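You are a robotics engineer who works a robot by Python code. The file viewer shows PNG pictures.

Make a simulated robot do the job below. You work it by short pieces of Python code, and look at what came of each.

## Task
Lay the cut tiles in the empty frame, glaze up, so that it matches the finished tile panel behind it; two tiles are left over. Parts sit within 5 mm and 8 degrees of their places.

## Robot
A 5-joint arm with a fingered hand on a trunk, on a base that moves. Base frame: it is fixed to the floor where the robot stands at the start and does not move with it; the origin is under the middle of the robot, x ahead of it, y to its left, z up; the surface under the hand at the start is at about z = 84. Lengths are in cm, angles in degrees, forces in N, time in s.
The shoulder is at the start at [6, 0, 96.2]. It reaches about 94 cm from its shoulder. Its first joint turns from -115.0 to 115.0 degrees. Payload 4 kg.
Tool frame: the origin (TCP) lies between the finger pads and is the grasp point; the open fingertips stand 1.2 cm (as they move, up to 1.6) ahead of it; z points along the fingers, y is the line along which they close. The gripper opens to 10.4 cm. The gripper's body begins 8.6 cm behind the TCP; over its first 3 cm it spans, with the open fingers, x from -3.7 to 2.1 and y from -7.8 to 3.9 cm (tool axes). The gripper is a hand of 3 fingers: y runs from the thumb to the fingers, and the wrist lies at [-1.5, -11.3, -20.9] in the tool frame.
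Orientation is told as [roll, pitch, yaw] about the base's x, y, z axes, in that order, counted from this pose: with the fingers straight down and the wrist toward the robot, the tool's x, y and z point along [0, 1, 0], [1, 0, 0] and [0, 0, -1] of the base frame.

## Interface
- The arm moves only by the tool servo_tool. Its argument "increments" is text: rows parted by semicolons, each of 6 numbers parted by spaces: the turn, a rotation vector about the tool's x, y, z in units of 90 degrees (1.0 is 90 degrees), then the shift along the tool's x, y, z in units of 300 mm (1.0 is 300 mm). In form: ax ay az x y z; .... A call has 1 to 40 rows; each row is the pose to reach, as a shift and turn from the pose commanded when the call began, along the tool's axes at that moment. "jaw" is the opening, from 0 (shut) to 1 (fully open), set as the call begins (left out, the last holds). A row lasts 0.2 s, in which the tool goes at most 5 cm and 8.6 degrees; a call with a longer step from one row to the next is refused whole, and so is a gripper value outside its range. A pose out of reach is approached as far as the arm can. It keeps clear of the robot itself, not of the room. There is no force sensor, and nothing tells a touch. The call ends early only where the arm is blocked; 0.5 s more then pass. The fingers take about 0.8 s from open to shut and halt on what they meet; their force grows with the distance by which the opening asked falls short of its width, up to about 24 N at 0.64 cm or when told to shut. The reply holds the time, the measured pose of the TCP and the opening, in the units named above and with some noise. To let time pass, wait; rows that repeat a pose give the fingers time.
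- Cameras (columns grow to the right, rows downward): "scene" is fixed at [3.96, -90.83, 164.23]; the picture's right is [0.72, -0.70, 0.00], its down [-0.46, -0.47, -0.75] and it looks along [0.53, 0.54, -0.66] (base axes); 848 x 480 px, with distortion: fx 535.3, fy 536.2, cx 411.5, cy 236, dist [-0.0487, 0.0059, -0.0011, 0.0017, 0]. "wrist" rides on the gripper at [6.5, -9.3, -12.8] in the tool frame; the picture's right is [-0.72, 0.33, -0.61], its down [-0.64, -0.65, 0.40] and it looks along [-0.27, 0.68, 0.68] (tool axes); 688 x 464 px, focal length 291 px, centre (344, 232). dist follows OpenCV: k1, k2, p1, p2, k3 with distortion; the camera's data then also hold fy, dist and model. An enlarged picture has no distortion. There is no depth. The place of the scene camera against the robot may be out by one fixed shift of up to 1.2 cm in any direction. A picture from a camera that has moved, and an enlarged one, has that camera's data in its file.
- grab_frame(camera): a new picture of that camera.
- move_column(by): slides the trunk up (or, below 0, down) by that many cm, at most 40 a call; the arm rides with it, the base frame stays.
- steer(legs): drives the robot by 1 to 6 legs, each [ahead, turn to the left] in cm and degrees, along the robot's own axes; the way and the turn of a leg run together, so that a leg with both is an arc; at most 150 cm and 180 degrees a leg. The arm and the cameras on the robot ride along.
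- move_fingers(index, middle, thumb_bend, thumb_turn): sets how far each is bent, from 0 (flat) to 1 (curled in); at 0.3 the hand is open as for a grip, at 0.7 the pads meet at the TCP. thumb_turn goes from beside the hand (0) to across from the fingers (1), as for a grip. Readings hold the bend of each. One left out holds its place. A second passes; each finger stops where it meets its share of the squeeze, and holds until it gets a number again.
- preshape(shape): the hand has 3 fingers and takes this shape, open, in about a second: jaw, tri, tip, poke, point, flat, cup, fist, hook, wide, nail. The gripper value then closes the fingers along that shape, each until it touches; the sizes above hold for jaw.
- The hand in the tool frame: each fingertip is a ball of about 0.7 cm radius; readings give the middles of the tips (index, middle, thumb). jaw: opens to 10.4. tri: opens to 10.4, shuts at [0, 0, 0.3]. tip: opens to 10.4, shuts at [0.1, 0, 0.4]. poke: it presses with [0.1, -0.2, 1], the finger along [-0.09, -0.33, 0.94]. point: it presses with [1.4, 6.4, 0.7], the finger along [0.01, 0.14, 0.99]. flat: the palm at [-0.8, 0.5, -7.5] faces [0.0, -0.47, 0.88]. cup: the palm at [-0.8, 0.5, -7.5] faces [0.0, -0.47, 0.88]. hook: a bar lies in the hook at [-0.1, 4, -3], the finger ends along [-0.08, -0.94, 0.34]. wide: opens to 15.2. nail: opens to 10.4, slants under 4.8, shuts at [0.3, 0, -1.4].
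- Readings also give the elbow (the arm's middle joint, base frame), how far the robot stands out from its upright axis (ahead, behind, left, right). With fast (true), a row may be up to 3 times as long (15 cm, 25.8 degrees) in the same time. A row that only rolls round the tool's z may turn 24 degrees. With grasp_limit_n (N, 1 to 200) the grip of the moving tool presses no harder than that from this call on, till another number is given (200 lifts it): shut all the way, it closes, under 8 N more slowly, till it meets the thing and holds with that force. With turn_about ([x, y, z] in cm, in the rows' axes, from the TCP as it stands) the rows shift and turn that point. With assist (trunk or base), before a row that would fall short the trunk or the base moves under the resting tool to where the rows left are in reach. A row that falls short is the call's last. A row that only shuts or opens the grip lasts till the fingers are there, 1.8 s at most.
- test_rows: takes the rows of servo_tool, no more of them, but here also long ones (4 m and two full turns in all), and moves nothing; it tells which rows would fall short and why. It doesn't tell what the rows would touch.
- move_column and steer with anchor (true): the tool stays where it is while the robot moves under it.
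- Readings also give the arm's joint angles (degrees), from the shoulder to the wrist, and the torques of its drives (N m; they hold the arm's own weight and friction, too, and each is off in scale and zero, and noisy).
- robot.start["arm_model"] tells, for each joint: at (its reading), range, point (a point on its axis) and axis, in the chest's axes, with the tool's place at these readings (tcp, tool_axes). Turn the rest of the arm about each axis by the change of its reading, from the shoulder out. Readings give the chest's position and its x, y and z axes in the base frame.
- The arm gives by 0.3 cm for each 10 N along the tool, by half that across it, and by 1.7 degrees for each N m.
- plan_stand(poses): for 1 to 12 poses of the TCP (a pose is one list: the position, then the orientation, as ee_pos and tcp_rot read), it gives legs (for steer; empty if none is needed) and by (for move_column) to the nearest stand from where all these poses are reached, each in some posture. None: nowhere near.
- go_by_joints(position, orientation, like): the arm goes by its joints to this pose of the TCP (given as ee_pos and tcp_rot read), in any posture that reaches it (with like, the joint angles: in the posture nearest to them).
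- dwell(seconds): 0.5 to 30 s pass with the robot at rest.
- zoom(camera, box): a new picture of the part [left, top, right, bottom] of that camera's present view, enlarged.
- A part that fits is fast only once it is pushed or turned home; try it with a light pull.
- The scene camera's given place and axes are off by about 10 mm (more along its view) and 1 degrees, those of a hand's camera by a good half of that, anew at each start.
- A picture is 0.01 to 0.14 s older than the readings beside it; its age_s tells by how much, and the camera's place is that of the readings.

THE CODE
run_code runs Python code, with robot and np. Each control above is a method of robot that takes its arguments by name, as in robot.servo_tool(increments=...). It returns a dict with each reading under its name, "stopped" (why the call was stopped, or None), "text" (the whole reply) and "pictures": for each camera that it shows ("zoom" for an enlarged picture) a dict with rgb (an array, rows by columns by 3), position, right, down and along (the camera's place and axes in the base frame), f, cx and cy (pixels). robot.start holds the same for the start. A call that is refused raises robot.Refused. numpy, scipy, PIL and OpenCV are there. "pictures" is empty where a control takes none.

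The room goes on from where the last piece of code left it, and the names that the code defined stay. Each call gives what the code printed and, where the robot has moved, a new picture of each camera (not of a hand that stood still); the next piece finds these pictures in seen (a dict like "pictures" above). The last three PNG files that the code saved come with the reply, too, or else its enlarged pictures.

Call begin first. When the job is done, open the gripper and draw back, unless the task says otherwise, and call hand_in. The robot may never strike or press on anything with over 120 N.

Request:
begin()

```text
The code runs in /workdir/runs/start0.
time: 0.0
ee_pos: [56.36, 1.08, 101.99]
tcp_rot: [-0.2, 0.1, -0.2]
finger_gap: 10.33
shape: jaw
bend: [0.3, 0.3, 0.3, 0.97]
fingertips: [[0.58, 5.79, 0.25], [-1.05, 5.89, 0.34], [-0.01, -5.88, 0.21]]
joint angles: [0.4, 0.7, 0.0, 107.0, 0.0, 35.3, -0.4]
joint torques: [0.79, -9.31, 0.2, -6.75, -0.08, -0.59, 0.01]
elbow: [10.04, 0.09, 130.14]
trunk travel left (down, up): [-47.5, 51.5]
robot x, y, heading: [0.01, 0.45, 0.1]
stands out: [64.0, 28.6, 32.6, 32.6]
chest position: [0.05, -0.03, 96.16]
chest axes: [[1.0, 0.0, 0.0], [0.0, 1.0, -0.0001], [0.0, 0.0001, 1.0]]
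at 0 s; pictures: scene, wrist
```

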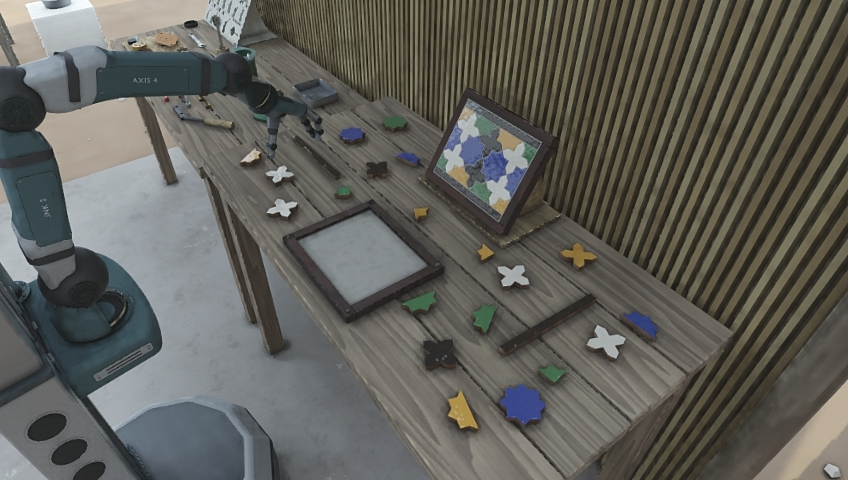

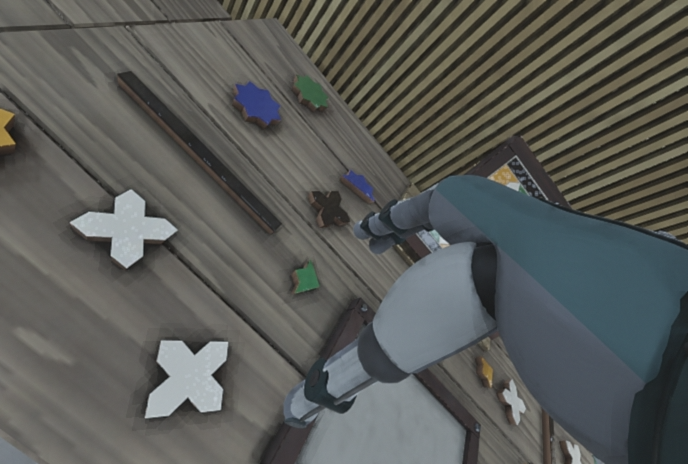

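```python
print(robot.start.keys())
print(robot.start['arm_model'])
for k,v in robot.start['pictures'].items():
    print(k,{a:b for a,b in v.items() if a!='rgb'})
r=robot.zoom(camera='scene',box=[410,80,570,250])
print(r['text'])
r=robot.zoom(camera='scene',box=[220,100,460,260])
r=robot.zoom(camera='scene',box=[390,220,690,450])
```

```text
dict_keys(['stopped', 'text', 'time', 'ee_pos', 'tcp_rot', 'finger_gap', 'shape', 'bend', 'fingertips', 'joint angles', 'joint torques', 'elbow', 'trunk travel left (down, up)', 'robot x, y, heading', 'stands out', 'chest position', 'chest axes', 'pictures', 'arm_model'])
{'at': [0.44, 0.7, 0.0, 106.99, 0.0, 35.31, -0.36], 'range': [[-112.0, 112.0], [-18.0, 155.0], [0.0, 0.0], [2.0, 147.0], [0.0, 0.0], [-115.0, 115.0], [-172.0, 172.0]], 'point': [[6.0, -0.01, -9.99], [6.0, -0.01, 0.01], [6.12, -0.01, 10.19], [10.15, -0.04, 33.9], [22.1, -0.13, 34.01], [45.07, -0.31, 26.68], [49.28, -0.34, 21.09]], 'axis': [[0.0, 0.0001, -1.0], [0.0077, 1.0, 0.0001], [0.0, 0.0, 0.0], [0.0077, 1.0, 0.0001], [0.0, 0.0, 0.0], [0.0077, 1.0, 0.0001], [0.6018, -0.0046, -0.7986]], 'slides': [False, False, False, False, False, False, False], 'tcp': [56.42, 1.09, 5.75], 'tool_axes': [[0.0027, 1.0, -0.0037], [1.0, -0.0027, 0.0], [0.0, -0.0037, -1.0]]}
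scene {'position': array([  3.96, -90.83, 164.23]), 'right': array([ 0.7174, -0.6966,  0.    ]), 'down': array([-0.4577, -0.4714, -0.7538]), 'along': array([ 0.5251,  0.5408, -0.6571]), 'f': 535.3, 'cx': 411.5, 'cy': 236.0, 'fy': 536.2, 'dist': array([-0.0487,  0.0059, -0.0011,  0.0017,  0.    ]), 'model': 'radial', 'age_s': 0.07}
wrist {'position': array([ 47.18,   7.72, 114.67]), 'right': array([ 0.3238, -0.7169,  0.6175]), 'down': array([-0.6534, -0.6415, -0.402 ]), 'along': array([ 0.6843, -0.2732, -0.676 ]), 'f': 290.8, 'cx': 344.0, 'cy': 232.0, 'age_s': 0.025}
2.82 times; it has an f, cx and cy of its own
at 0 s; pictures: 002_zoom.png, 003_zoom.png, 004_zoom.png
```

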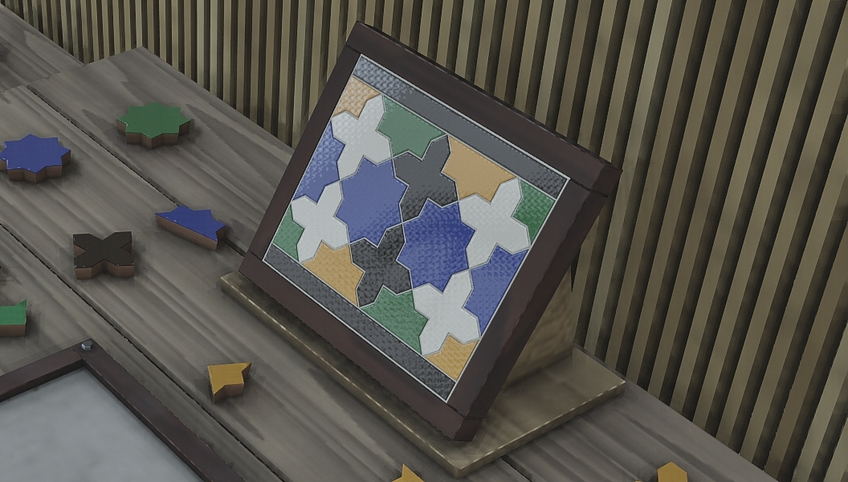

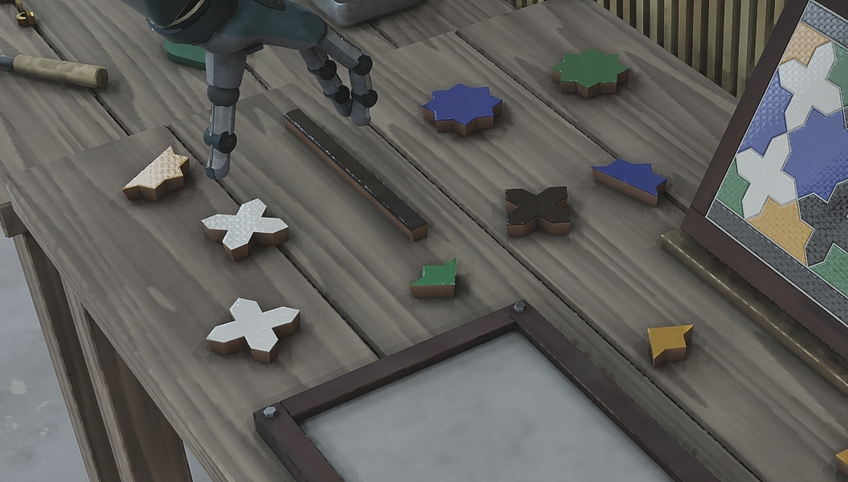

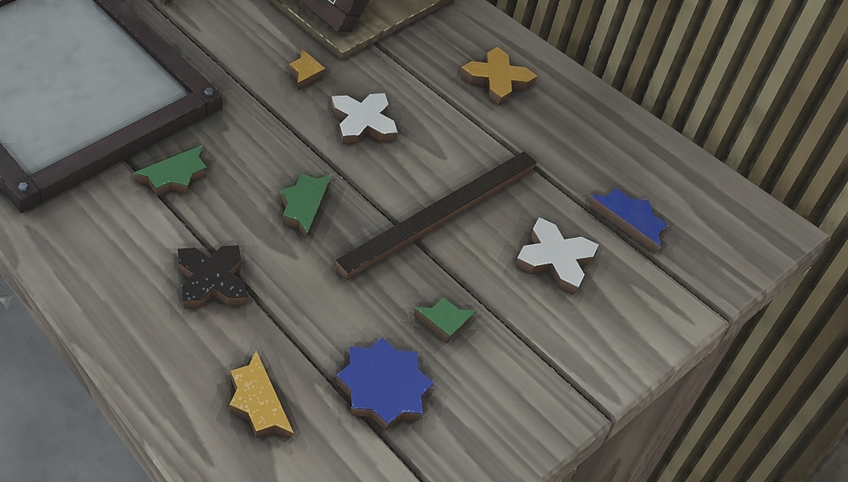

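```python
import time, cv2
from PIL import Image
from scipy.spatial.transform import Rotation as Rot
from scipy.optimize import least_squares
def proj(c,P):
    P=np.asarray(P,float); d=P-c['position']
    z=d@c['along']; x=d@c['right']/z; y=d@c['down']/z
    if 'dist' in c and c['dist'] is not None:
        k1,k2,p1,p2,k3=c['dist']; r2=x*x+y*y; s=1+k1*r2+k2*r2*r2+k3*r2**3
        x,y=x*s+2*p1*x*y+p2*(r2+2*x*x), y*s+p1*(r2+2*y*y)+2*p2*x*y
    return np.stack([c['f']*x+c['cx'],c.get('fy',c['f'])*y+c['cy']],-1)
def ray(c,uv):
    uv=np.asarray(uv,float)
    x=(uv[...,0]-c['cx'])/c['f']; y=(uv[...,1]-c['cy'])/c.get('fy',c['f'])
    if 'dist' in c and c['dist'] is not None:
        k1,k2,p1,p2,k3=c['dist']; x0,y0=x,y
        for i in range(10):
            r2=x*x+y*y; s=1+k1*r2+k2*r2*r2+k3*r2**3
            x,y=(x0-2*p1*x*y-p2*(r2+2*x*x))/s,(y0-p1*(r2+2*y*y)-2*p2*x*y)/s
    return x[...,None]*c['right']+y[...,None]*c['down']+c['along']
def hit(c,uv,z):
    d=ray(c,uv); t=(z-c['position'][2])/d[...,2]
    return c['position']+d*t[...,None]
def rect(c,x0,x1,y0,y1,z,s):
    # rows: x from x1 down to x0; cols: y from y1 down to y0
    xs=x1-(np.arange(int((x1-x0)*s))+.5)/s; ys=y1-(np.arange(int((y1-y0)*s))+.5)/s
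    X,Y=np.meshgrid(xs,ys,indexing='ij'); uv=proj(c,np.stack([X,Y,np.full_like(X,z)],-1)).astype(np.float32)
    return cv2.remap(np.ascontiguousarray(c['rgb']),uv[...,0],uv[...,1],cv2.INTER_LINEAR)
def grid(im,x0,x1,y0,y1,s,step=10):
    im=im.copy()
    for x in np.arange(np.ceil(x0/step)*step,x1,step):
        r=int((x1-x)*s); cv2.line(im,(0,r),(8,r),(255,255,0),1); cv2.putText(im,'%g'%x,(10,r+4),0,0.4,(255,255,0),1)
        for y in np.arange(np.ceil(y0/step)*step,y1,step):
            cv2.drawMarker(im,(int((y1-y)*s),r),(255,0,0),cv2.MARKER_CROSS,5,1)
    for y in np.arange(np.ceil(y0/step)*step,y1,step):
        cc=int((y1-y)*s); cv2.putText(im,'%g'%y,(cc-10,12),0,0.4,(255,255,0),1)
    return im
def save(im,n): Image.fromarray(im).save(n)
sc0=robot.start['pictures']['scene']
save(grid(rect(sc0,30,110,-95,40,85.2,9),30,110,-95,40,9),'top.png')
r=robot.zoom(camera='scene',box=[275,195,455,325]); print({a:b for a,b in r['pictures']['zoom'].items() if a!='rgb'}); save(r['pictures']['zoom']['rgb'],'fr.png')
print(r.keys())
```

```text
{'position': array([  3.96, -90.83, 164.23]), 'right': array([ 0.7174, -0.6966,  0.    ]), 'down': array([-0.4577, -0.4714, -0.7538]), 'along': array([ 0.5251,  0.5408, -0.6571]), 'f': 1976.8, 'cx': 597.1, 'cy': 151.5, 'age_s': 0.07}
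dict_keys(['stopped', 'text', '3.69 times; it has an f, cx and cy of its own', 'pictures'])
at 0 s; pictures: top.png, fr.png
```

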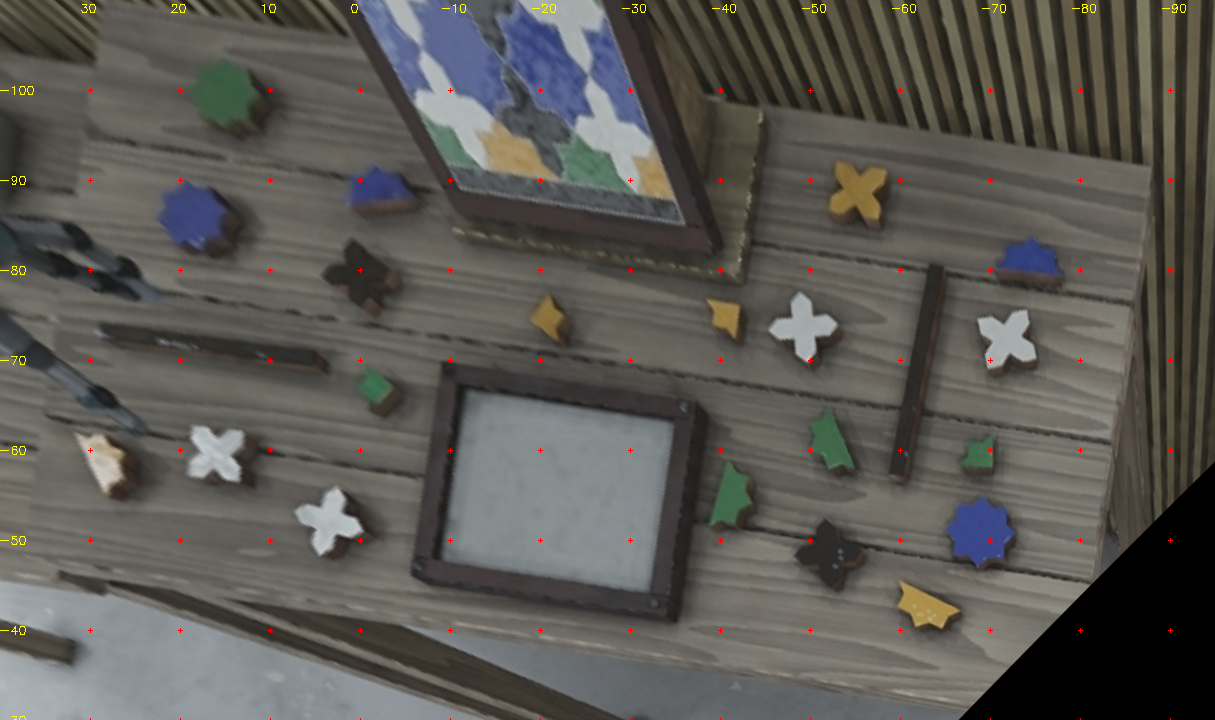

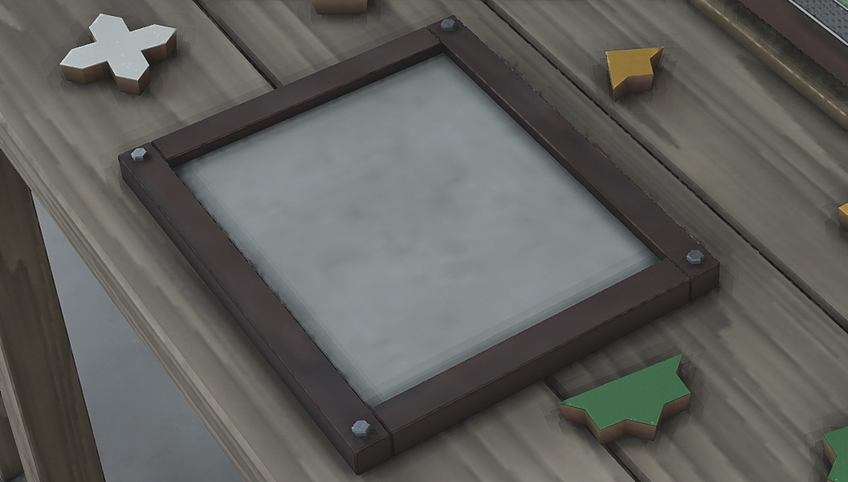

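```python
def Z(box,cam='scene'):
    return robot.zoom(camera=cam,box=[float(b) for b in box])['pictures']['zoom']
def zoomat(P,mag=6):
    u,v=proj(sc0,P); w=848/mag/2; h=480/mag/2
    u=min(max(u,w),848-w); v=min(max(v,h),480-h)
    return Z([u-w,v-h,u+w,v+h])
pa=Z([420,90,561,170]); pb=Z([420,150,561,230])
print(pa['f'],pa['cx'],pa['cy'],pb['f'],pb['cx'],pb['cy'])
save(pa['rgb'],'a.png'); save(pb['rgb'],'b.png')
```

```text
3198.9 -50.2 875.4 3207.8 -50.8 516.7
at 0 s; pictures: a.png, b.png
```

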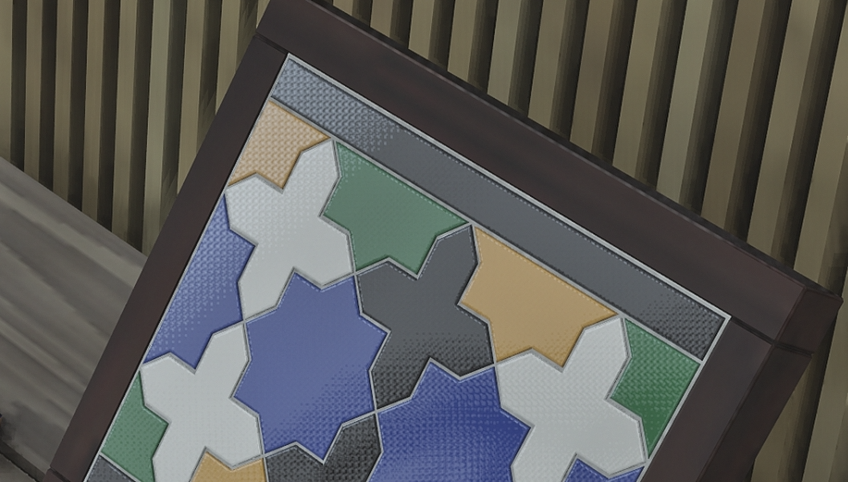

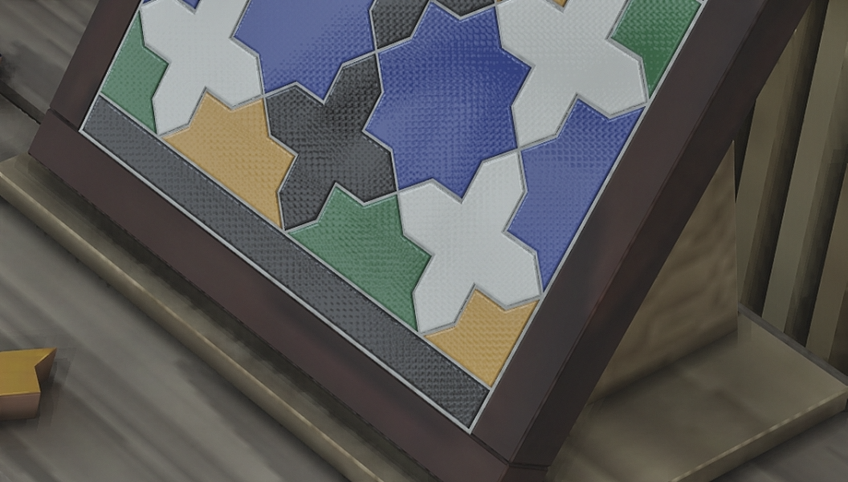

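```python
cs=[ray(pa,[289,53]),ray(pa,[731,318]),ray(pb,[470,433]),ray(pb,[79,131])]
# fit rectangle with W=24
def res(p):
    R=Rot.from_rotvec(p[:3]).as_matrix(); o=p[3:6]; H=p[6]
    pts=np.array([[0,0,0],[24,0,0],[24,H,0],[0,H,0]])@R.T+o
    return np.concatenate([proj(pa,pts[:2])-[[289,53],[731,318]],proj(pb,pts[2:])-[[470,433],[79,131]]]).ravel()
R0=np.array([[0,-1,0],[-0.5,0,-0.86],[0.86,0,-0.5]]).T
s=least_squares(res,np.r_[Rot.from_matrix(R0).as_rotvec(),95,-10,105,20]); print(s.x,s.fun)
R=Rot.from_rotvec(s.x[:3]).as_matrix(); o=s.x[3:6]; H=s.x[6]; print(R)
S=40
U,V=np.meshgrid(np.arange(-1*S,25*S)/S,np.arange(-1*S,21*S)/S)
P=o+U[...,None]*R[:,0]+V[...,None]*R[:,1]
ua=proj(pa,P).astype(np.float32); ub=proj(pb,P).astype(np.float32)
A=cv2.remap(pa['rgb'],ua[...,0],ua[...,1],cv2.INTER_CUBIC); B=cv2.remap(pb['rgb'],ub[...,0],ub[...,1],cv2.INTER_CUBIC)
panel=np.where((ua[...,1]<420)[...,None],A,B); save(panel,'panel.png')
```

```text
[ -1.46864079   1.71069537  -0.97775001  95.73490024 -15.75722981
 105.09214866  19.81397801] [ 0.20264055  0.01818138 -0.20791507 -0.04210305  0.20339324  0.07960854
 -0.19433515 -0.05827978]
[[-0.14107739 -0.48697353  0.86194776]
 [-0.98983719  0.08510372 -0.11392847]
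 [-0.01787481 -0.86926068 -0.49403072]]
at 0 s; pictures: panel.png
```

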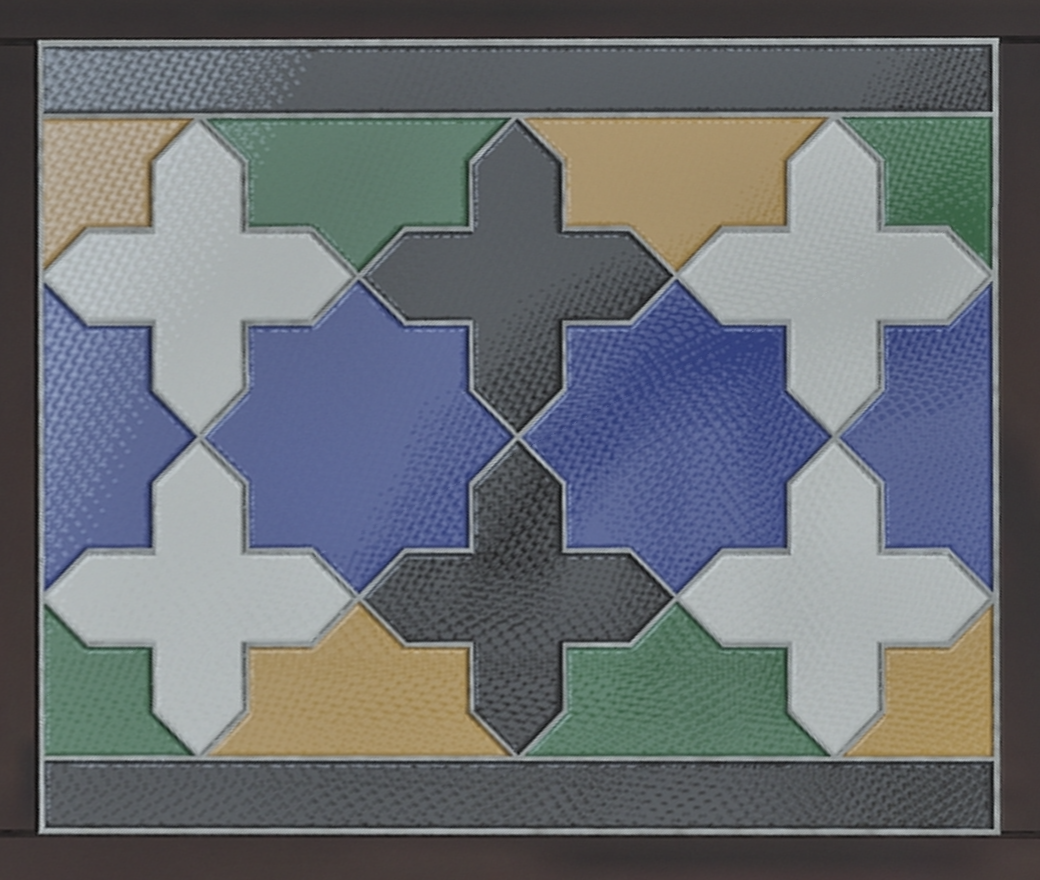

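```python
np.set_printoptions(precision=3,suppress=True,linewidth=160)
t=time.time()
L=[robot.dwell(seconds=0.5) for i in range(12)]
print('wall',time.time()-t, L[-1]['time'])
for k in ['ee_pos','tcp_rot','joint angles','robot x, y, heading','chest position','joint torques','finger_gap']:
    a=np.array([l[k] for l in L]); print(k,a.mean(0),a.std(0))
print(L[-1]['text'])
hand={}
for sh in ['tip','nail']:
    r=robot.preshape(shape=sh)
    for j in [1,0.8,0.6,0.45,0.35,0.25,0.15,0.0]:
        r=robot.servo_tool(increments='0 0 0 0 0 0;0 0 0 0 0 0;0 0 0 0 0 0',jaw=j)
        print(sh,j,r['finger_gap'],r['bend'],r['fingertips'])
        if j==0.25:
            hand[sh]=(zoomat(np.array(r['ee_pos'])+[0,0,3],6)['rgb'],r['pictures']['wrist']['rgb'])
print('wall',time.time()-t, r['time'])
save(np.vstack([hand['tip'][0],hand['nail'][0]]),'a.png'); save(np.hstack([hand['tip'][1],hand['nail'][1]]),'b.png')
```

```text
wall 5.301342487335205 6.1
ee_pos [ 56.36    1.079 101.99 ] [0.    0.003 0.   ]
tcp_rot [-0.2  0.1 -0.2] [0. 0. 0.]
joint angles [  0.4   0.7   0.  107.    0.   35.3  -0.4] [0. 0. 0. 0. 0. 0. 0.]
robot x, y, heading [0.01 0.45 0.1 ] [0. 0. 0.]
chest position [ 0.05 -0.03 96.16] [0. 0. 0.]
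joint torques [ 0.664 -9.455  0.188 -6.835 -0.109 -0.62   0.   ] [0.168 0.12  0.197 0.163 0.041 0.039 0.029]
finger_gap 10.33 0.0
time: 6.1
ee_pos: [56.36, 1.08, 101.99]
tcp_rot: [-0.2, 0.1, -0.2]
finger_gap: 10.33
shape: jaw
bend: [0.3, 0.3, 0.3, 0.97]
fingertips: [[0.58, 5.79, 0.25], [-1.05, 5.89, 0.34], [-0.01, -5.88, 0.21]]
joint angles: [0.4, 0.7, 0.0, 107.0, 0.0, 35.3, -0.4]
joint torques: [0.79, -9.62, 0.46, -6.67, -0.06, -0.61, 0.05]
elbow: [10.13, -0.04, 129.6]
trunk travel left (down, up): [-47.5, 51.5]
robot x, y, heading: [0.01, 0.45, 0.1]
stands out: [64.0, 28.6, 32.6, 32.6]
chest position: [0.05, -0.03, 96.16]
chest axes: [[1.0, 0.0, 0.0], [0.0, 1.0, -0.0001], [0.0, 0.0001, 1.0]]
tip 1 10.4 [0.3, 0.93, 0.3, 0.97] [[0.0, 5.74, 0.18], [-0.86, -0.35, -4.71], [-0.02, -5.94, 0.21]]
tip 0.8 8.29 [0.38, 0.93, 0.38, 0.99] [[-0.02, 4.92, 0.39], [-0.86, -0.35, -4.71], [0.03, -5.02, 0.29]]
tip 0.6 6.35 [0.46, 0.93, 0.45, 1.0] [[0.01, 3.82, 0.38], [-0.86, -0.35, -4.71], [-0.04, -3.91, 0.27]]
tip 0.45 4.56 [0.52, 0.93, 0.53, 1.0] [[0.01, 3.02, 0.42], [-0.86, -0.35, -4.71], [0.0, -3.09, 0.33]]
tip 0.35 3.36 [0.55, 0.93, 0.57, 1.0] [[0.0, 2.5, 0.45], [-0.86, -0.35, -4.71], [0.03, -2.66, 0.25]]
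tip 0.25 2.68 [0.6, 0.93, 0.6, 1.0] [[-0.04, 2.0, 0.46], [-0.86, -0.35, -4.71], [0.03, -1.95, 0.28]]
Traceback (most recent call last):
  File "code5", line 15, in <module>
    hand[sh]=(zoomat(np.array(r['ee_pos'])+[0,0,3],6)['rgb'],r['pictures']['wrist']['rgb'])
                                                             ~~~~~~~~~~~~~^^^^^^^^^
KeyError: 'wrist'
at 14 s; pictures: scene, wrist, 027_zoom.png
```

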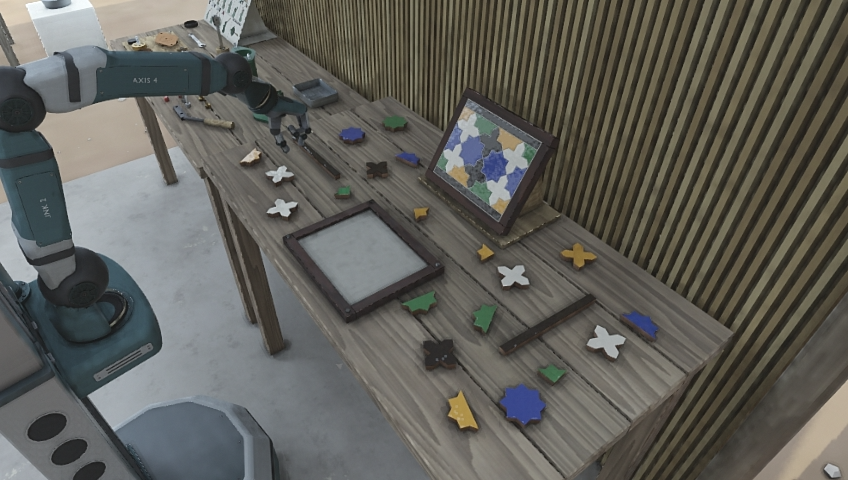

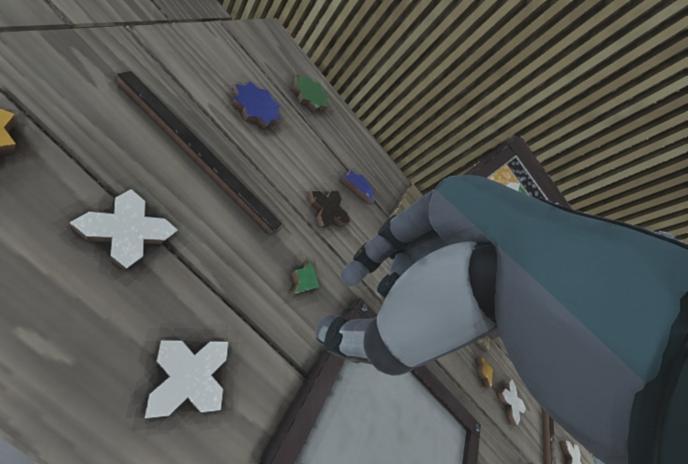

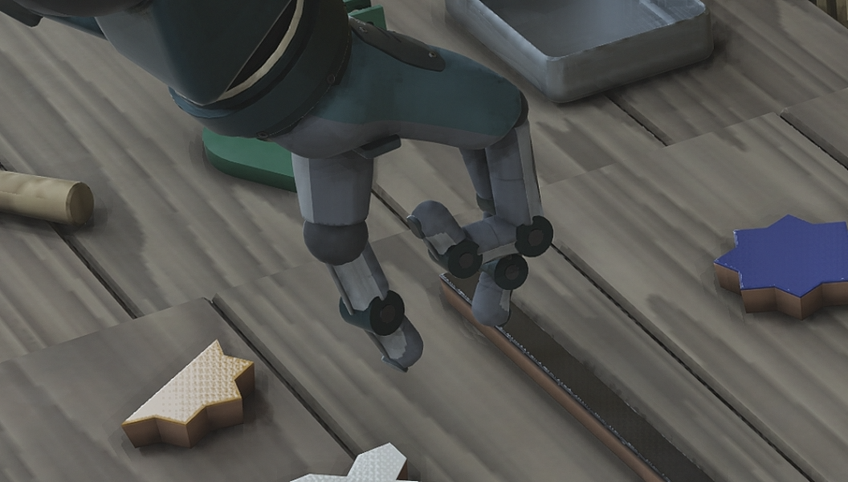

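```python
print(r['pictures'].keys(), r['text'])
def G(cam): return robot.grab_frame(camera=cam)['pictures'][cam]
hand={}
hand['tip']=(zoomat(np.array(r['ee_pos'])+[0,0,3],6)['rgb'],Z([280,230,430,380],'wrist')['rgb'])
sh='nail'
r=robot.preshape(shape=sh)
for j in [1,0.8,0.6,0.5,0.45,0.35,0.25,0.15,0.0]:
    r=robot.servo_tool(increments='0 0 0 0 0 0;0 0 0 0 0 0;0 0 0 0 0 0',jaw=j)
    print(sh,j,r['finger_gap'],r['bend'],r['fingertips'],r['ee_pos'])
    if j==0.25:
        hand[sh]=(zoomat(np.array(r['ee_pos'])+[0,0,3],6)['rgb'],Z([280,230,430,380],'wrist')['rgb'])
save(hand['nail'][0],'a.png'); save(np.hstack([hand['tip'][1],hand['nail'][1]]),'b.png')
```

```text
dict_keys([]) time: 14.5
ee_pos: [56.36, 1.08, 101.99]
tcp_rot: [-0.2, 0.1, -0.2]
finger_gap: 2.68
shape: tip
bend: [0.6, 0.93, 0.6, 1.0]
fingertips: [[-0.04, 2.0, 0.46], [-0.86, -0.35, -4.71], [0.03, -1.95, 0.28]]
joint angles: [0.4, 0.7, 0.0, 107.0, 0.0, 35.3, -0.4]
joint torques: [0.63, -9.58, 0.23, -6.91, -0.09, -0.58, 0.06]
elbow: [10.17, 0.14, 130.07]
joints allow a turn about the tool's z of: [0.0, 0.0]
trunk travel left (down, up): [-47.5, 51.5]
robot x, y, heading: [0.01, 0.45, 0.1]
stands out: [61.0, 28.6, 32.6, 32.6]
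chest position: [0.05, -0.03, 96.16]
chest axes: [[1.0, 0.0, 0.0], [0.0, 1.0, -0.0001], [0.0, 0.0001, 1.0]]
nail 1 9.22 [0.31, 0.93, 0.37, 0.98] [[-0.06, 5.78, 0.33], [-0.86, -0.35, -4.71], [-0.04, -5.91, 0.07]] [56.36, 1.08, 101.99]
nail 0.8 8.47 [0.37, 0.93, 0.38, 0.98] [[0.0, 4.9, 0.42], [-0.86, -0.35, -4.71], [-0.09, -4.83, 0.23]] [56.36, 1.08, 101.99]
nail 0.6 2.33 [0.61, 0.96, 0.5, 1.0] [[0.13, 2.47, -0.28], [-0.92, -0.44, -5.13], [0.1, -2.51, -0.27]] [56.36, 1.08, 101.99]
nail 0.5 5.26 [0.56, 0.93, 0.38, 1.0] [[-0.04, 3.3, -1.05], [-0.89, -0.39, -4.67], [-0.04, -3.4, -1.2]] [56.36, 1.08, 101.99]
nail 0.45 4.66 [0.61, 0.93, 0.39, 1.0] [[0.1, 3.03, -1.42], [-0.89, -0.39, -4.67], [0.1, -3.14, -1.59]] [56.36, 1.08, 101.99]
nail 0.35 3.61 [0.67, 0.93, 0.47, 1.0] [[0.07, 2.51, -1.41], [-0.89, -0.39, -4.67], [0.07, -2.58, -1.48]] [56.36, 1.08, 101.99]
nail 0.25 2.58 [0.71, 0.93, 0.5, 1.0] [[0.24, 1.95, -1.32], [-0.89, -0.39, -4.67], [0.15, -2.14, -1.5]] [56.36, 1.08, 101.99]
nail 0.15 1.55 [0.73, 0.93, 0.5, 1.0] [[0.31, 1.53, -1.31], [-0.89, -0.39, -4.67], [0.27, -1.54, -1.53]] [56.36, 1.08, 101.99]
nail 0.0 0.0 [0.77, 0.95, 0.51, 1.0] [[0.33, 0.32, -1.4], [-0.91, -0.49, -4.97], [0.18, -0.59, -1.41]] [56.36, 1.08, 101.99]
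at 29 s; pictures: scene, wrist, a.png, b.png
```

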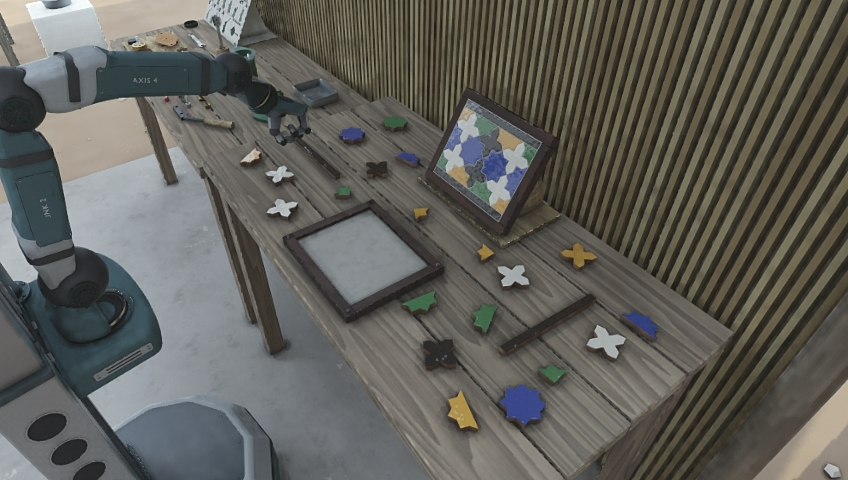

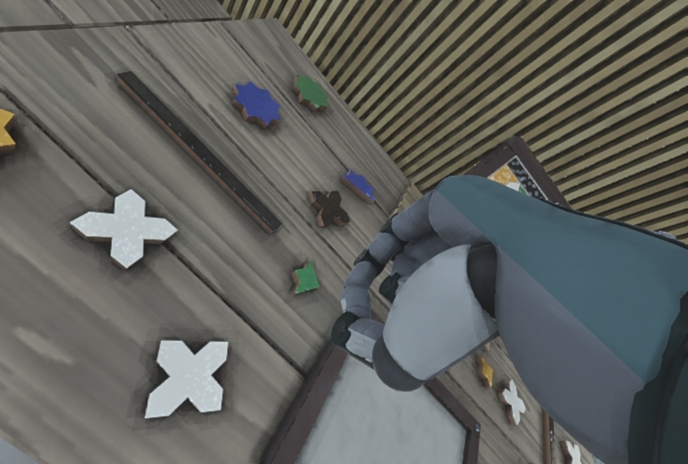

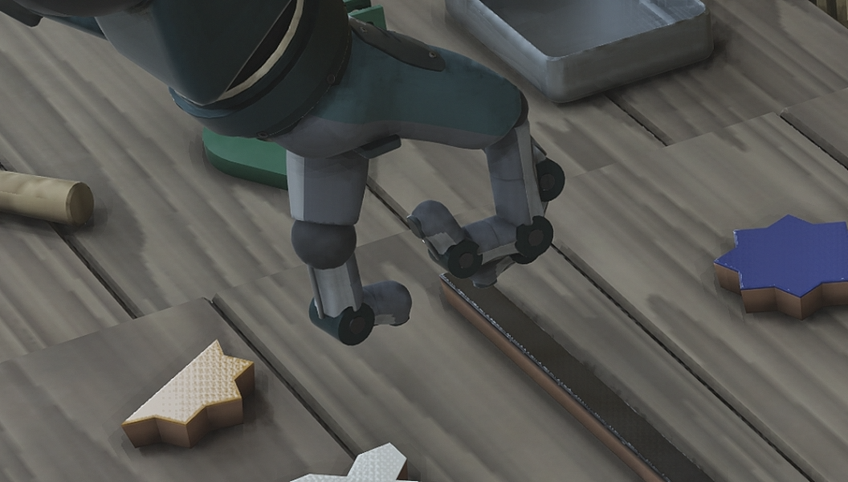

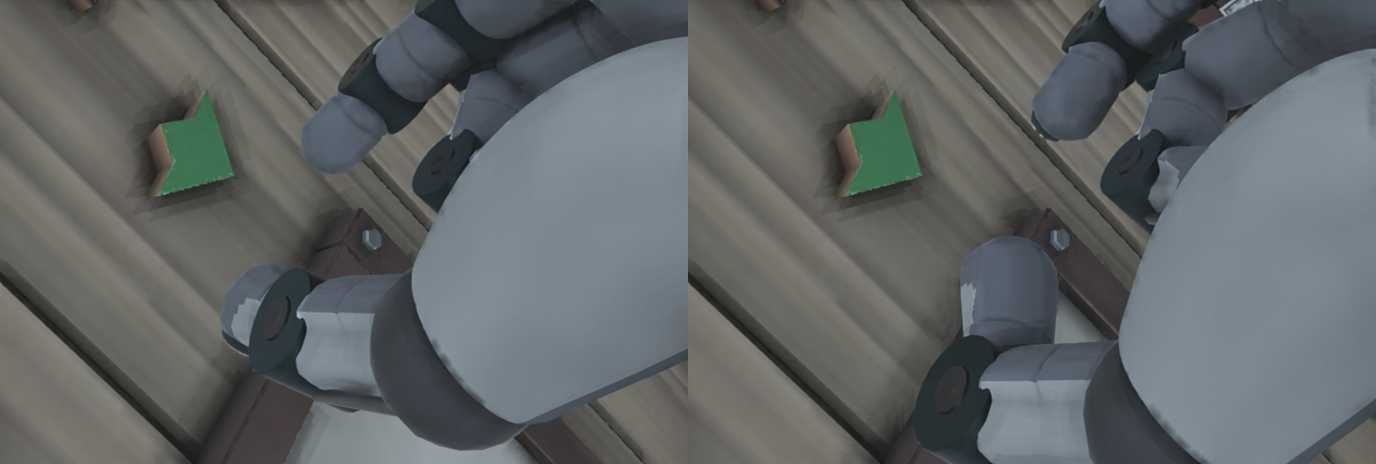

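```python
from scipy.ndimage import map_coordinates, gaussian_filter
def inset(P,g):
    P=np.array(P,float); n=len(P); out=[]
    for i in range(n):
        a,b,c=P[i-1],P[i],P[(i+1)%n]
        d1=(b-a)/np.linalg.norm(b-a); d2=(c-b)/np.linalg.norm(c-b)
        n1=np.array([-d1[1],d1[0]]); n2=np.array([-d2[1],d2[0]])
        out.append(b+g*(n1+n2)/(1+n1@n2))
    return np.array(out)
DIM=dict(a=7.9,g=0.1,sw=1.7)
def shape(k,a=None,g=None,sw=None):
    a=DIM['a'] if a is None else a; g=DIM['g'] if g is None else g; sw=DIM['sw'] if sw is None else sw
    R=a/2; ri=R*0.765367
    st=[((R if i%2==0 else ri)*np.cos(i*np.pi/8),(R if i%2==0 else ri)*np.sin(i*np.pi/8)) for i in range(16)]
    if k=='star': P=st
    elif k=='half': P=st[:9]      # flat side on the x axis, points toward +y
    elif k=='quart': P=[(0,0)]+st[:5]   # first quadrant
    elif k=='cross':
        w=R*(1-np.sqrt(.5)); q=np.array([(R,0),(R-w,w),(w,w),(w,R-w)]); P=[]
        for i in range(4):
            c,s=np.cos(i*np.pi/2),np.sin(i*np.pi/2); P+=list(q@np.array([[c,s],[-s,c]]))
    elif k=='strip':
        L=1.5*a; h=sw/2+g; P=[(L,-h),(L,h),(-L,h),(-L,-h)]
    return inset(P,g)
def R2(t):
    t=np.radians(t); return np.array([[np.cos(t),-np.sin(t)],[np.sin(t),np.cos(t)]])
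def poly3(k,pose,z,**kw):
    P=shape(k,**kw)@R2(pose[2]).T+np.asarray(pose[:2]); return np.c_[P,np.full(len(P),z)]
T0={'qg1':('quart',66.5,-1.5),'qy1':('quart',74.7,-20.6),'qy2':('quart',75,-40.5),'qg2':('quart',59.7,-69),
'hy1':('half',58.7,28.5),'hb1':('half',89.5,-2),'hg1':('half',55,-41),'hg2':('half',61,-52.2),'hy2':('half',42.7,-63),'hb2':('half',81.5,-74.3),
'cw1':('cross',59.5,16),'cw2':('cross',52,3.6),'ck1':('cross',79.5,0.2),'cw3':('cross',73.7,-49.2),'cw4':('cross',72.3,-71.8),'ck2':('cross',48.5,-52),'cy':('cross',89,-55.3),
'sb1':('star',86,18.5),'sb2':('star',51,-69),'sg':('star',99.5,15),'st1':('strip',71.5,16.5),'st2':('strip',68.7,-61.8)}
ZT=85.2
SZ={n:zoomat([v[1],v[2],ZT],6 if v[0]!='strip' else 4.5) for n,v in T0.items()}
def coarse(c,k,xy,z,half=7,s=16):
    if k=='strip': half=15; s=10
    x0,x1,y0,y1=xy[0]-half,xy[0]+half,xy[1]-half,xy[1]+half
    im=rect(c,x0,x1,y0,y1,z,s); lab=cv2.cvtColor(cv2.GaussianBlur(im,(5,5),1.2),cv2.COLOR_RGB2LAB).astype(np.float32)
    n=im.shape[0]; m=lab[n//2-4:n//2+4,n//2-4:n//2+4].reshape(-1,3); col=np.median(m,0)
    d=np.linalg.norm((lab-col)*[0.4,1,1],axis=-1); sc=(np.exp(-(d/9)**2)-0.4).astype(np.float32)
    P0=shape(k); cen=P0.mean(0); best=None
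    hs=int((np.linalg.norm(P0-cen,axis=1).max()+.2)*s)
    for t in np.arange(0,{'star':45,'cross':90,'strip':180}.get(k,360),2.):
        P=(P0-cen)@R2(t).T; tm=np.zeros((2*hs,2*hs),np.uint8)
        cv2.fillPoly(tm,[np.round((np.c_[hs-P[:,1]*s,hs-P[:,0]*s]-.5)*16).astype(np.int32)],1,shift=4)
        r=cv2.matchTemplate(sc,tm.astype(np.float32),cv2.TM_CCORR); _,mx,_,loc=cv2.minMaxLoc(r)
        if best is None or mx>best[0]:
            p=np.array([x1-(loc[1]+hs)/s,y1-(loc[0]+hs)/s])-R2(t)@cen; best=(mx,np.r_[p,t])
    return best[1]
def draw(c,polys,im=None,col=(255,0,0)):
    im=c['rgb'].copy() if im is None else im
    for P in polys:
        cv2.polylines(im,[np.round(proj(c,P)*16).astype(np.int32)],True,col,1,cv2.LINE_AA,4)
    return im
def crop(c,im,P,size=200,m=25):
    uv=proj(c,P); ce=(uv.min(0)+uv.max(0))/2; h=(uv.max(0)-uv.min(0)).max()/2+m
    M=np.array([[size/2/h,0,size/2-ce[0]*size/2/h],[0,size/2/h,size/2-ce[1]*size/2/h]])
    return cv2.warpAffine(im,M,(size,size),flags=cv2.INTER_AREA)
def sheet(ims,w=6):
    ims=list(ims)+[np.zeros_like(ims[0])]*((-len(ims))%w)
    return np.vstack([np.hstack(ims[i:i+w]) for i in range(0,len(ims),w)])
KIND={n:v[0] for n,v in T0.items()}; TP={}; ims=[]
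for n,v in T0.items():
    TP[n]=coarse(SZ[n],v[0],v[1:],ZT); P=poly3(v[0],TP[n],ZT); print(n,TP[n])
    ims.append(crop(SZ[n],draw(SZ[n],[P]),P))
save(sheet(ims),'a.png')
```

```text
qg1 [67.066 -3.763 48.   ]
qy1 [ 74.316 -19.051 234.   ]
qy2 [ 76.032 -42.447  80.   ]
qg2 [ 58.03  -70.361 358.   ]
hy1 [ 58.184  29.761 206.   ]
hb1 [ 87.691  -2.326 278.   ]
hg1 [ 55.146 -39.871 164.   ]
hg2 [ 61.396 -53.703  22.   ]
hy2 [ 43.836 -63.516  64.   ]
hb2 [ 79.745 -74.352 264.   ]
cw1 [59.562 15.812 40.   ]
cw2 [52.125  3.35  74.   ]
ck1 [79.625  0.2    6.   ]
cw3 [ 73.575 -49.388   6.   ]
cw4 [ 72.3   -71.987  56.   ]
ck2 [ 48.562 -52.125   6.   ]
cy [ 88.75  -55.425  36.   ]
sb1 [86.062 18.438 10.   ]
sb2 [ 50.938 -69.     40.   ]
sg [99.562 14.875  0.   ]
st1 [71.7 16.4 82. ]
st2 [ 68.9 -61.9 168. ]
at 29 s; pictures: a.png
```

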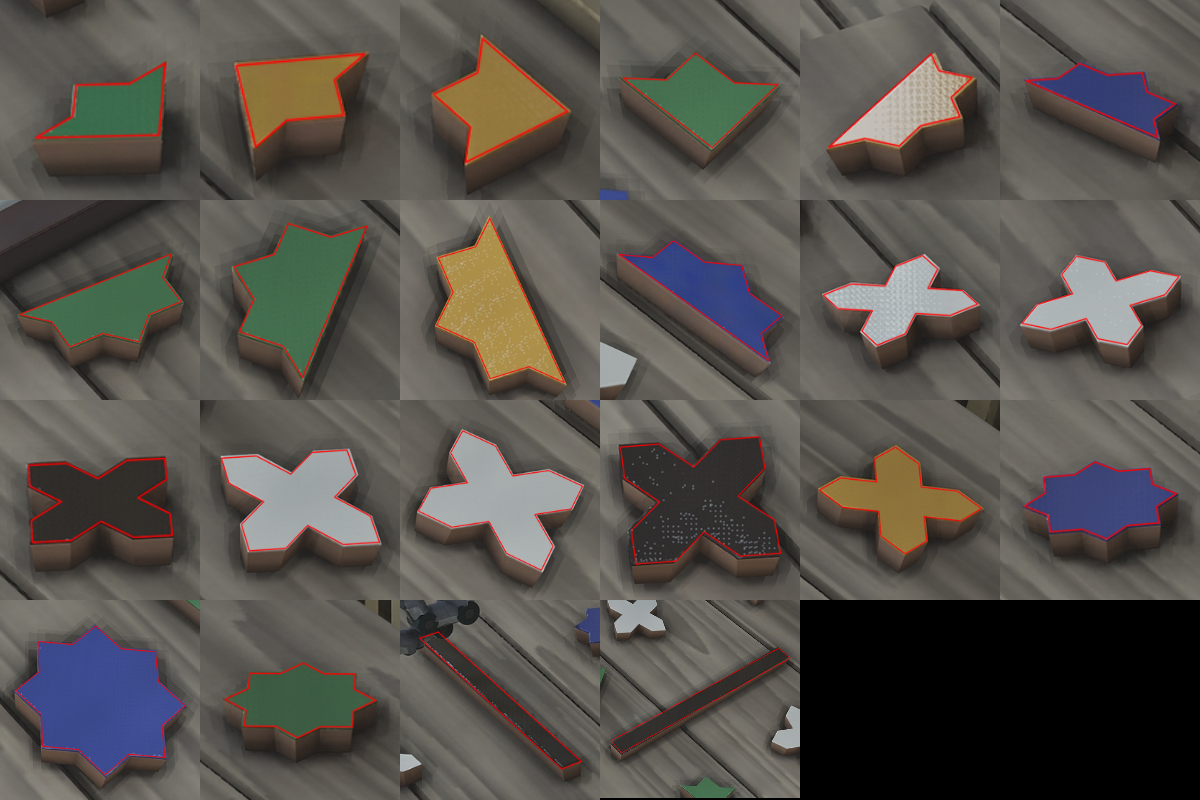

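```python
AM=robot.start['arm_model']; JI=[0,1,3,5,6]
AT=np.array(AM['at'])[JI]; PT=np.array(AM['point'])[JI]; AX=np.array(AM['axis'])[JI]; AX/=np.linalg.norm(AX,axis=1)[:,None]
RNG=np.array(AM['range'])[JI]
RH=Rot.from_matrix(np.array(AM['tool_axes']).T).as_matrix(); PH=np.array(AM['tcp'])
RB=np.array([[0,1,0],[1,0,0],[0,0,-1.]]).T
def rv(v): return Rot.from_rotvec(np.asarray(v,float)).as_matrix()
def Rz(d): return rv([0,0,np.radians(d)])
def e2R(e): return Rot.from_euler('xyz',e,degrees=True).as_matrix()@RB
def R2e(R): return Rot.from_matrix(R@RB.T).as_euler('xyz',degrees=True)
def yawof(R): return np.degrees(np.arctan2(R[1,1],R[0,1]))
def wrap(a,m=360): return (a+m/2)%m-m/2
def fk(q,ch):
    R=RH.copy(); p=PH.copy()
    for i in range(4,-1,-1):
        Q=cv2.Rodrigues(AX[i]*np.radians(q[i]-AT[i]))[0]; R=Q@R; p=PT[i]+Q@(p-PT[i])
    return ch[1]@R, ch[0]+ch[1]@p
LAST=[r]; LOG=[]
def upd(r):
    LAST[0]=r
    if r.get('stopped'): print('STOPPED:',r['stopped'])
    return r
def chest(r=None):
    r=r or LAST[0]; return np.array(r['chest position']),Rot.from_matrix(np.array(r['chest axes']).T).as_matrix()
def qnow(r=None): return np.array((r or LAST[0])['joint angles'])[JI]
def pose(r=None):
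    r=r or LAST[0]; return e2R(r['tcp_rot']),np.array(r['ee_pos'],float)
DZ=np.array([0,0,1.])
def dv(phi=0,tau=0):
    phi,tau=np.radians([phi,tau]); return np.array([np.sin(phi)*np.cos(tau),np.sin(tau),np.cos(phi)*np.cos(tau)])
def ik(p,d,q0,ch,off=np.zeros(3)):
    def f(q):
        R,x=fk(q,ch); return np.r_[x+R@off-p,20*(R@d-[0,0,-1])]
    s=least_squares(f,np.clip(q0,RNG[:,0]+.6,RNG[:,1]-.6),bounds=(RNG[:,0]+.5,RNG[:,1]-.5),xtol=1e-7)
    return s.x,np.linalg.norm(s.fun)
def rows_of(poses,R0,p0):
    return ';'.join(' '.join('%.6f'%v for v in np.r_[Rot.from_matrix(R0.T@R).as_rotvec()/(np.pi/2),R0.T@(p-p0)/30]) for R,p in poses)
def moveq(qs,hold=1,**kw):
    ch=chest(); R0,p0=fk(qnow(),ch)
    ps=[fk(q,ch) for q in qs]; ps+=[ps[-1]]*hold
    return upd(robot.servo_tool(increments=rows_of(ps,R0,p0),**kw))
def goto(p,d=None,step=2.5,hold=1,**kw):
    """straight line of the TCP to p (in readings' terms); d = the downward direction in tool axes"""
    ch=chest(); q=qnow(); Rm,pm=pose(); R0,p0=fk(q,ch)
    d0=Rm.T@[0,0,-1.]; df=R0.T@[0,0,-1.]; d=d0 if d is None else np.asarray(d,float)/np.linalg.norm(d)
    dp=np.asarray(p,float)-pm; dd=d-d0
    n=int(max(1,np.ceil(np.linalg.norm(dp)/step),np.ceil(np.linalg.norm(dd)/np.radians(3.5))))
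    assert n+hold<=40,n
    qs=[]
    for i in range(1,n+1):
        di=df+dd*i/n; q,e=ik(p0+dp*i/n,di/np.linalg.norm(di),q,ch)
        assert e<0.05,('unreachable',i,n,q,e)
        qs.append(q)
    return moveq(qs,hold,**kw)
def st():
    r=LAST[0]; R,p=pose(); Rf,pf=fk(qnow(),chest())
    print('t',r['time'],'p',p,'rot',r['tcp_rot'],'q',qnow(),'chest',chest()[0],'hd %.2f'%np.degrees(np.arctan2(chest()[1][1,0],chest()[1][0,0])),'gap',r['finger_gap'],'fk-p',pf-p)
def jaw(j,n=4,**kw): return upd(robot.servo_tool(increments=';'.join(['0 0 0 0 0 0']*n),jaw=j,**kw))
upd(robot.preshape(shape='tip')); st()
goto([56,5,100],DZ); st(); print(LAST[0]['text'])
goto([56,-10,100],DZ); st()
```

```text
t 30.2 p [ 56.36   1.08 101.99] rot [-0.2, 0.1, -0.2] q [  0.4   0.7 107.   35.3  -0.4] chest [ 0.05 -0.03 96.16] hd 0.00 gap 9.54 fk-p [ 0.107  0.013 -0.087]
t 31.3 p [ 56.06   4.91 100.12] rot [-0.1, -0.1, 4.1] q [ -4.    1.1 109.7  32.1  -0.2] chest [ 0.04 -0.03 96.16] hd 0.00 gap 9.87 fk-p [-0.004  0.049 -0.096]
time: 31.3
ee_pos: [56.06, 4.91, 100.12]
tcp_rot: [-0.1, -0.1, 4.1]
finger_gap: 9.87
shape: tip
bend: [0.3, 0.93, 0.33, 0.98]
fingertips: [[0.02, 5.7, 0.2], [-0.92, -0.45, -4.72], [-0.05, -5.88, 0.25]]
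joint angles: [-4.0, 1.1, 0.0, 109.7, 0.0, 32.1, -0.2]
joint torques: [0.21, -9.54, -0.1, -6.7, -0.05, -0.54, 0.01]
elbow: [10.42, 0.24, 130.16]
joints allow a turn about the tool's z of: [0.0, 0.0]
trunk travel left (down, up): [-47.5, 51.5]
robot x, y, heading: [0.01, 0.45, 0.1]
stands out: [62.7, 28.6, 32.6, 32.6]
chest position: [0.04, -0.03, 96.16]
chest axes: [[1.0, 0.0, 0.0001], [0.0, 1.0, -0.0001], [-0.0001, 0.0001, 1.0]]
t 33.0 p [55.96 -9.79 99.91] rot [0.2, -0.1, -13.1] q [ 12.8   2.1 108.6  32.2   0.3] chest [ 0.05 -0.03 96.16] hd 0.00 gap 9.87 fk-p [ 0.025 -0.028  0.095]
at 33 s; pictures: scene, wrist
```

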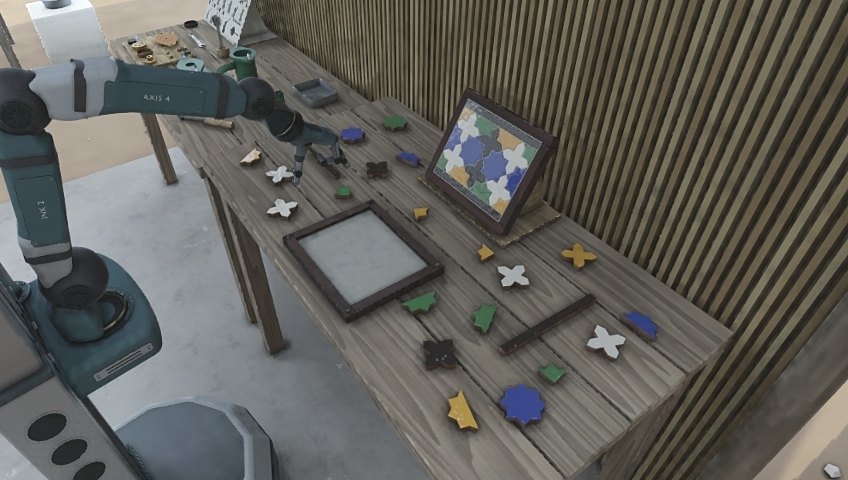

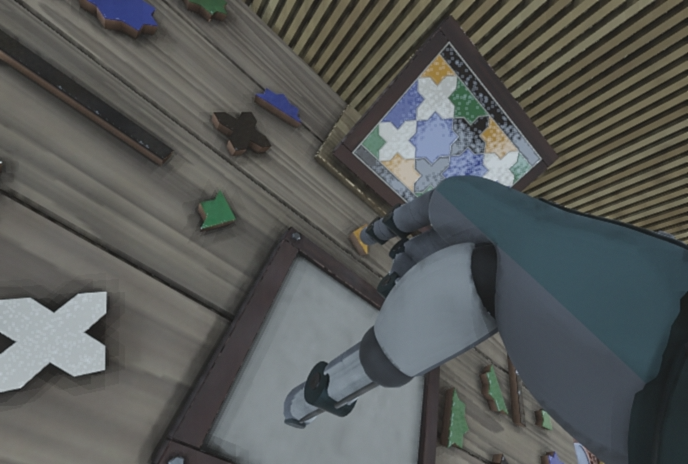

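```python
WC=dict(p=np.array([6.5,-9.3,-12.8]))
def wmount():
    c=G('wrist'); R,p=pose()
    return R.T@(c['position']-p), R.T@np.array([c['right'],c['down'],c['along']]).T
print(wmount())
HANDMASK=np.array([[688,230],[480,170],[420,185],[350,220],[330,270],[350,330],[275,400],[280,435],[330,435],[410,395],[490,360],[620,464],[688,464]],np.int32)
def wzoom(c,P,m=14,minw=115):
    uv=proj(c,P); ce=(uv.min(0)+uv.max(0))/2; ext=uv.max(0)-uv.min(0)+2*m
    w=max(ext[0],ext[1]*688/464,minw); w=min(w,688); h=w*464/688
    u=np.clip(ce[0],w/2,688-w/2); v=np.clip(ce[1],h/2,464-h/2)
    return Z([u-w/2,v-h/2,u+w/2,v+h/2],'wrist')
def visible(c,P):
    if ((P-c['position'])@c['along']).min()<3: return False
    uv=proj(c,P)
    if uv.min()<8 or uv[:,0].max()>680 or uv[:,1].max()>456: return False
    return all(cv2.pointPolygonTest(HANDMASK,(float(a),float(b)),True)<-5 for a,b in uv)
CAL=[]
def snap():
    upd(robot.dwell(seconds=0.5)); c=G('wrist'); d={}
    for n in TP:
        P=poly3(KIND[n],TP[n],ZT)
        if visible(c,P) and np.linalg.norm(P.mean(0)-c['position'])<60: d[n]=wzoom(c,P)
    CAL.append(dict(r=LAST[0],full=c,z=d)); print(LAST[0]['ee_pos'],LAST[0]['tcp_rot'],list(d))
t=time.time()
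snap()
for p,d in [([56,0,93],DZ),([68,5,94],DZ),([66,-8,93],dv(15,0)),([72,8,100],dv(-15,8)),([52,8,96],dv(0,-15)),([60,-10,104],dv(10,20)),([56,-30,96],DZ),([58,-48,95],DZ),([50,-58,97],dv(-12,5))]:
    goto(p,d); snap()
print(time.time()-t)
c=CAL[1]['z']; save(sheet([draw(v,[poly3(KIND[n],TP[n],ZT)]) for n,v in list(c.items())[:4]],2),'a.png')
```

```text
(array([  6.41 ,  -9.159, -12.884]), array([[-0.719, -0.642, -0.267],
       [ 0.327, -0.651,  0.685],
       [-0.613,  0.405,  0.678]]))
[55.93, -9.84, 99.91] [0.1, -0.1, -13.0] ['qg1', 'hb1', 'hg1', 'ck1']
[55.98, -0.13, 92.86] [0.0, 0.1, -1.8] ['hb1', 'cw1', 'cw2', 'ck1', 'sg']
[68.04, 5.02, 94.01] [0.1, 0.2, 3.2] ['qy1', 'sb1', 'sg', 'st1']
[66.1, -8.02, 93.13] [-15.2, -0.2, 11.6] ['qg1', 'hb1', 'ck1']
[71.97, 8.16, 99.84] [15.0, 8.2, -18.6] ['sb1', 'sg']
[52.08, 7.97, 95.92] [0.2, -15.3, 7.8] ['hy1', 'cw1', 'sb1']
[59.95, -10.06, 104.17] [-10.0, 20.4, 15.1] ['qg1', 'hb1', 'cw2', 'ck1']
[55.89, -30.15, 96.08] [-0.1, -0.3, -32.3] ['qy1', 'qy2', 'hy2', 'cy']
[58.36, -47.82, 94.99] [0.1, 0.0, -43.7] ['qy2', 'hg2', 'hb2', 'cw3', 'cy']
[49.76, -57.99, 97.1] [12.0, 5.1, -72.4] ['qg2', 'hg2', 'hb2', 'cw4', 'st2']
60.627734899520874
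at 57 s; pictures: scene, wrist, a.png
```

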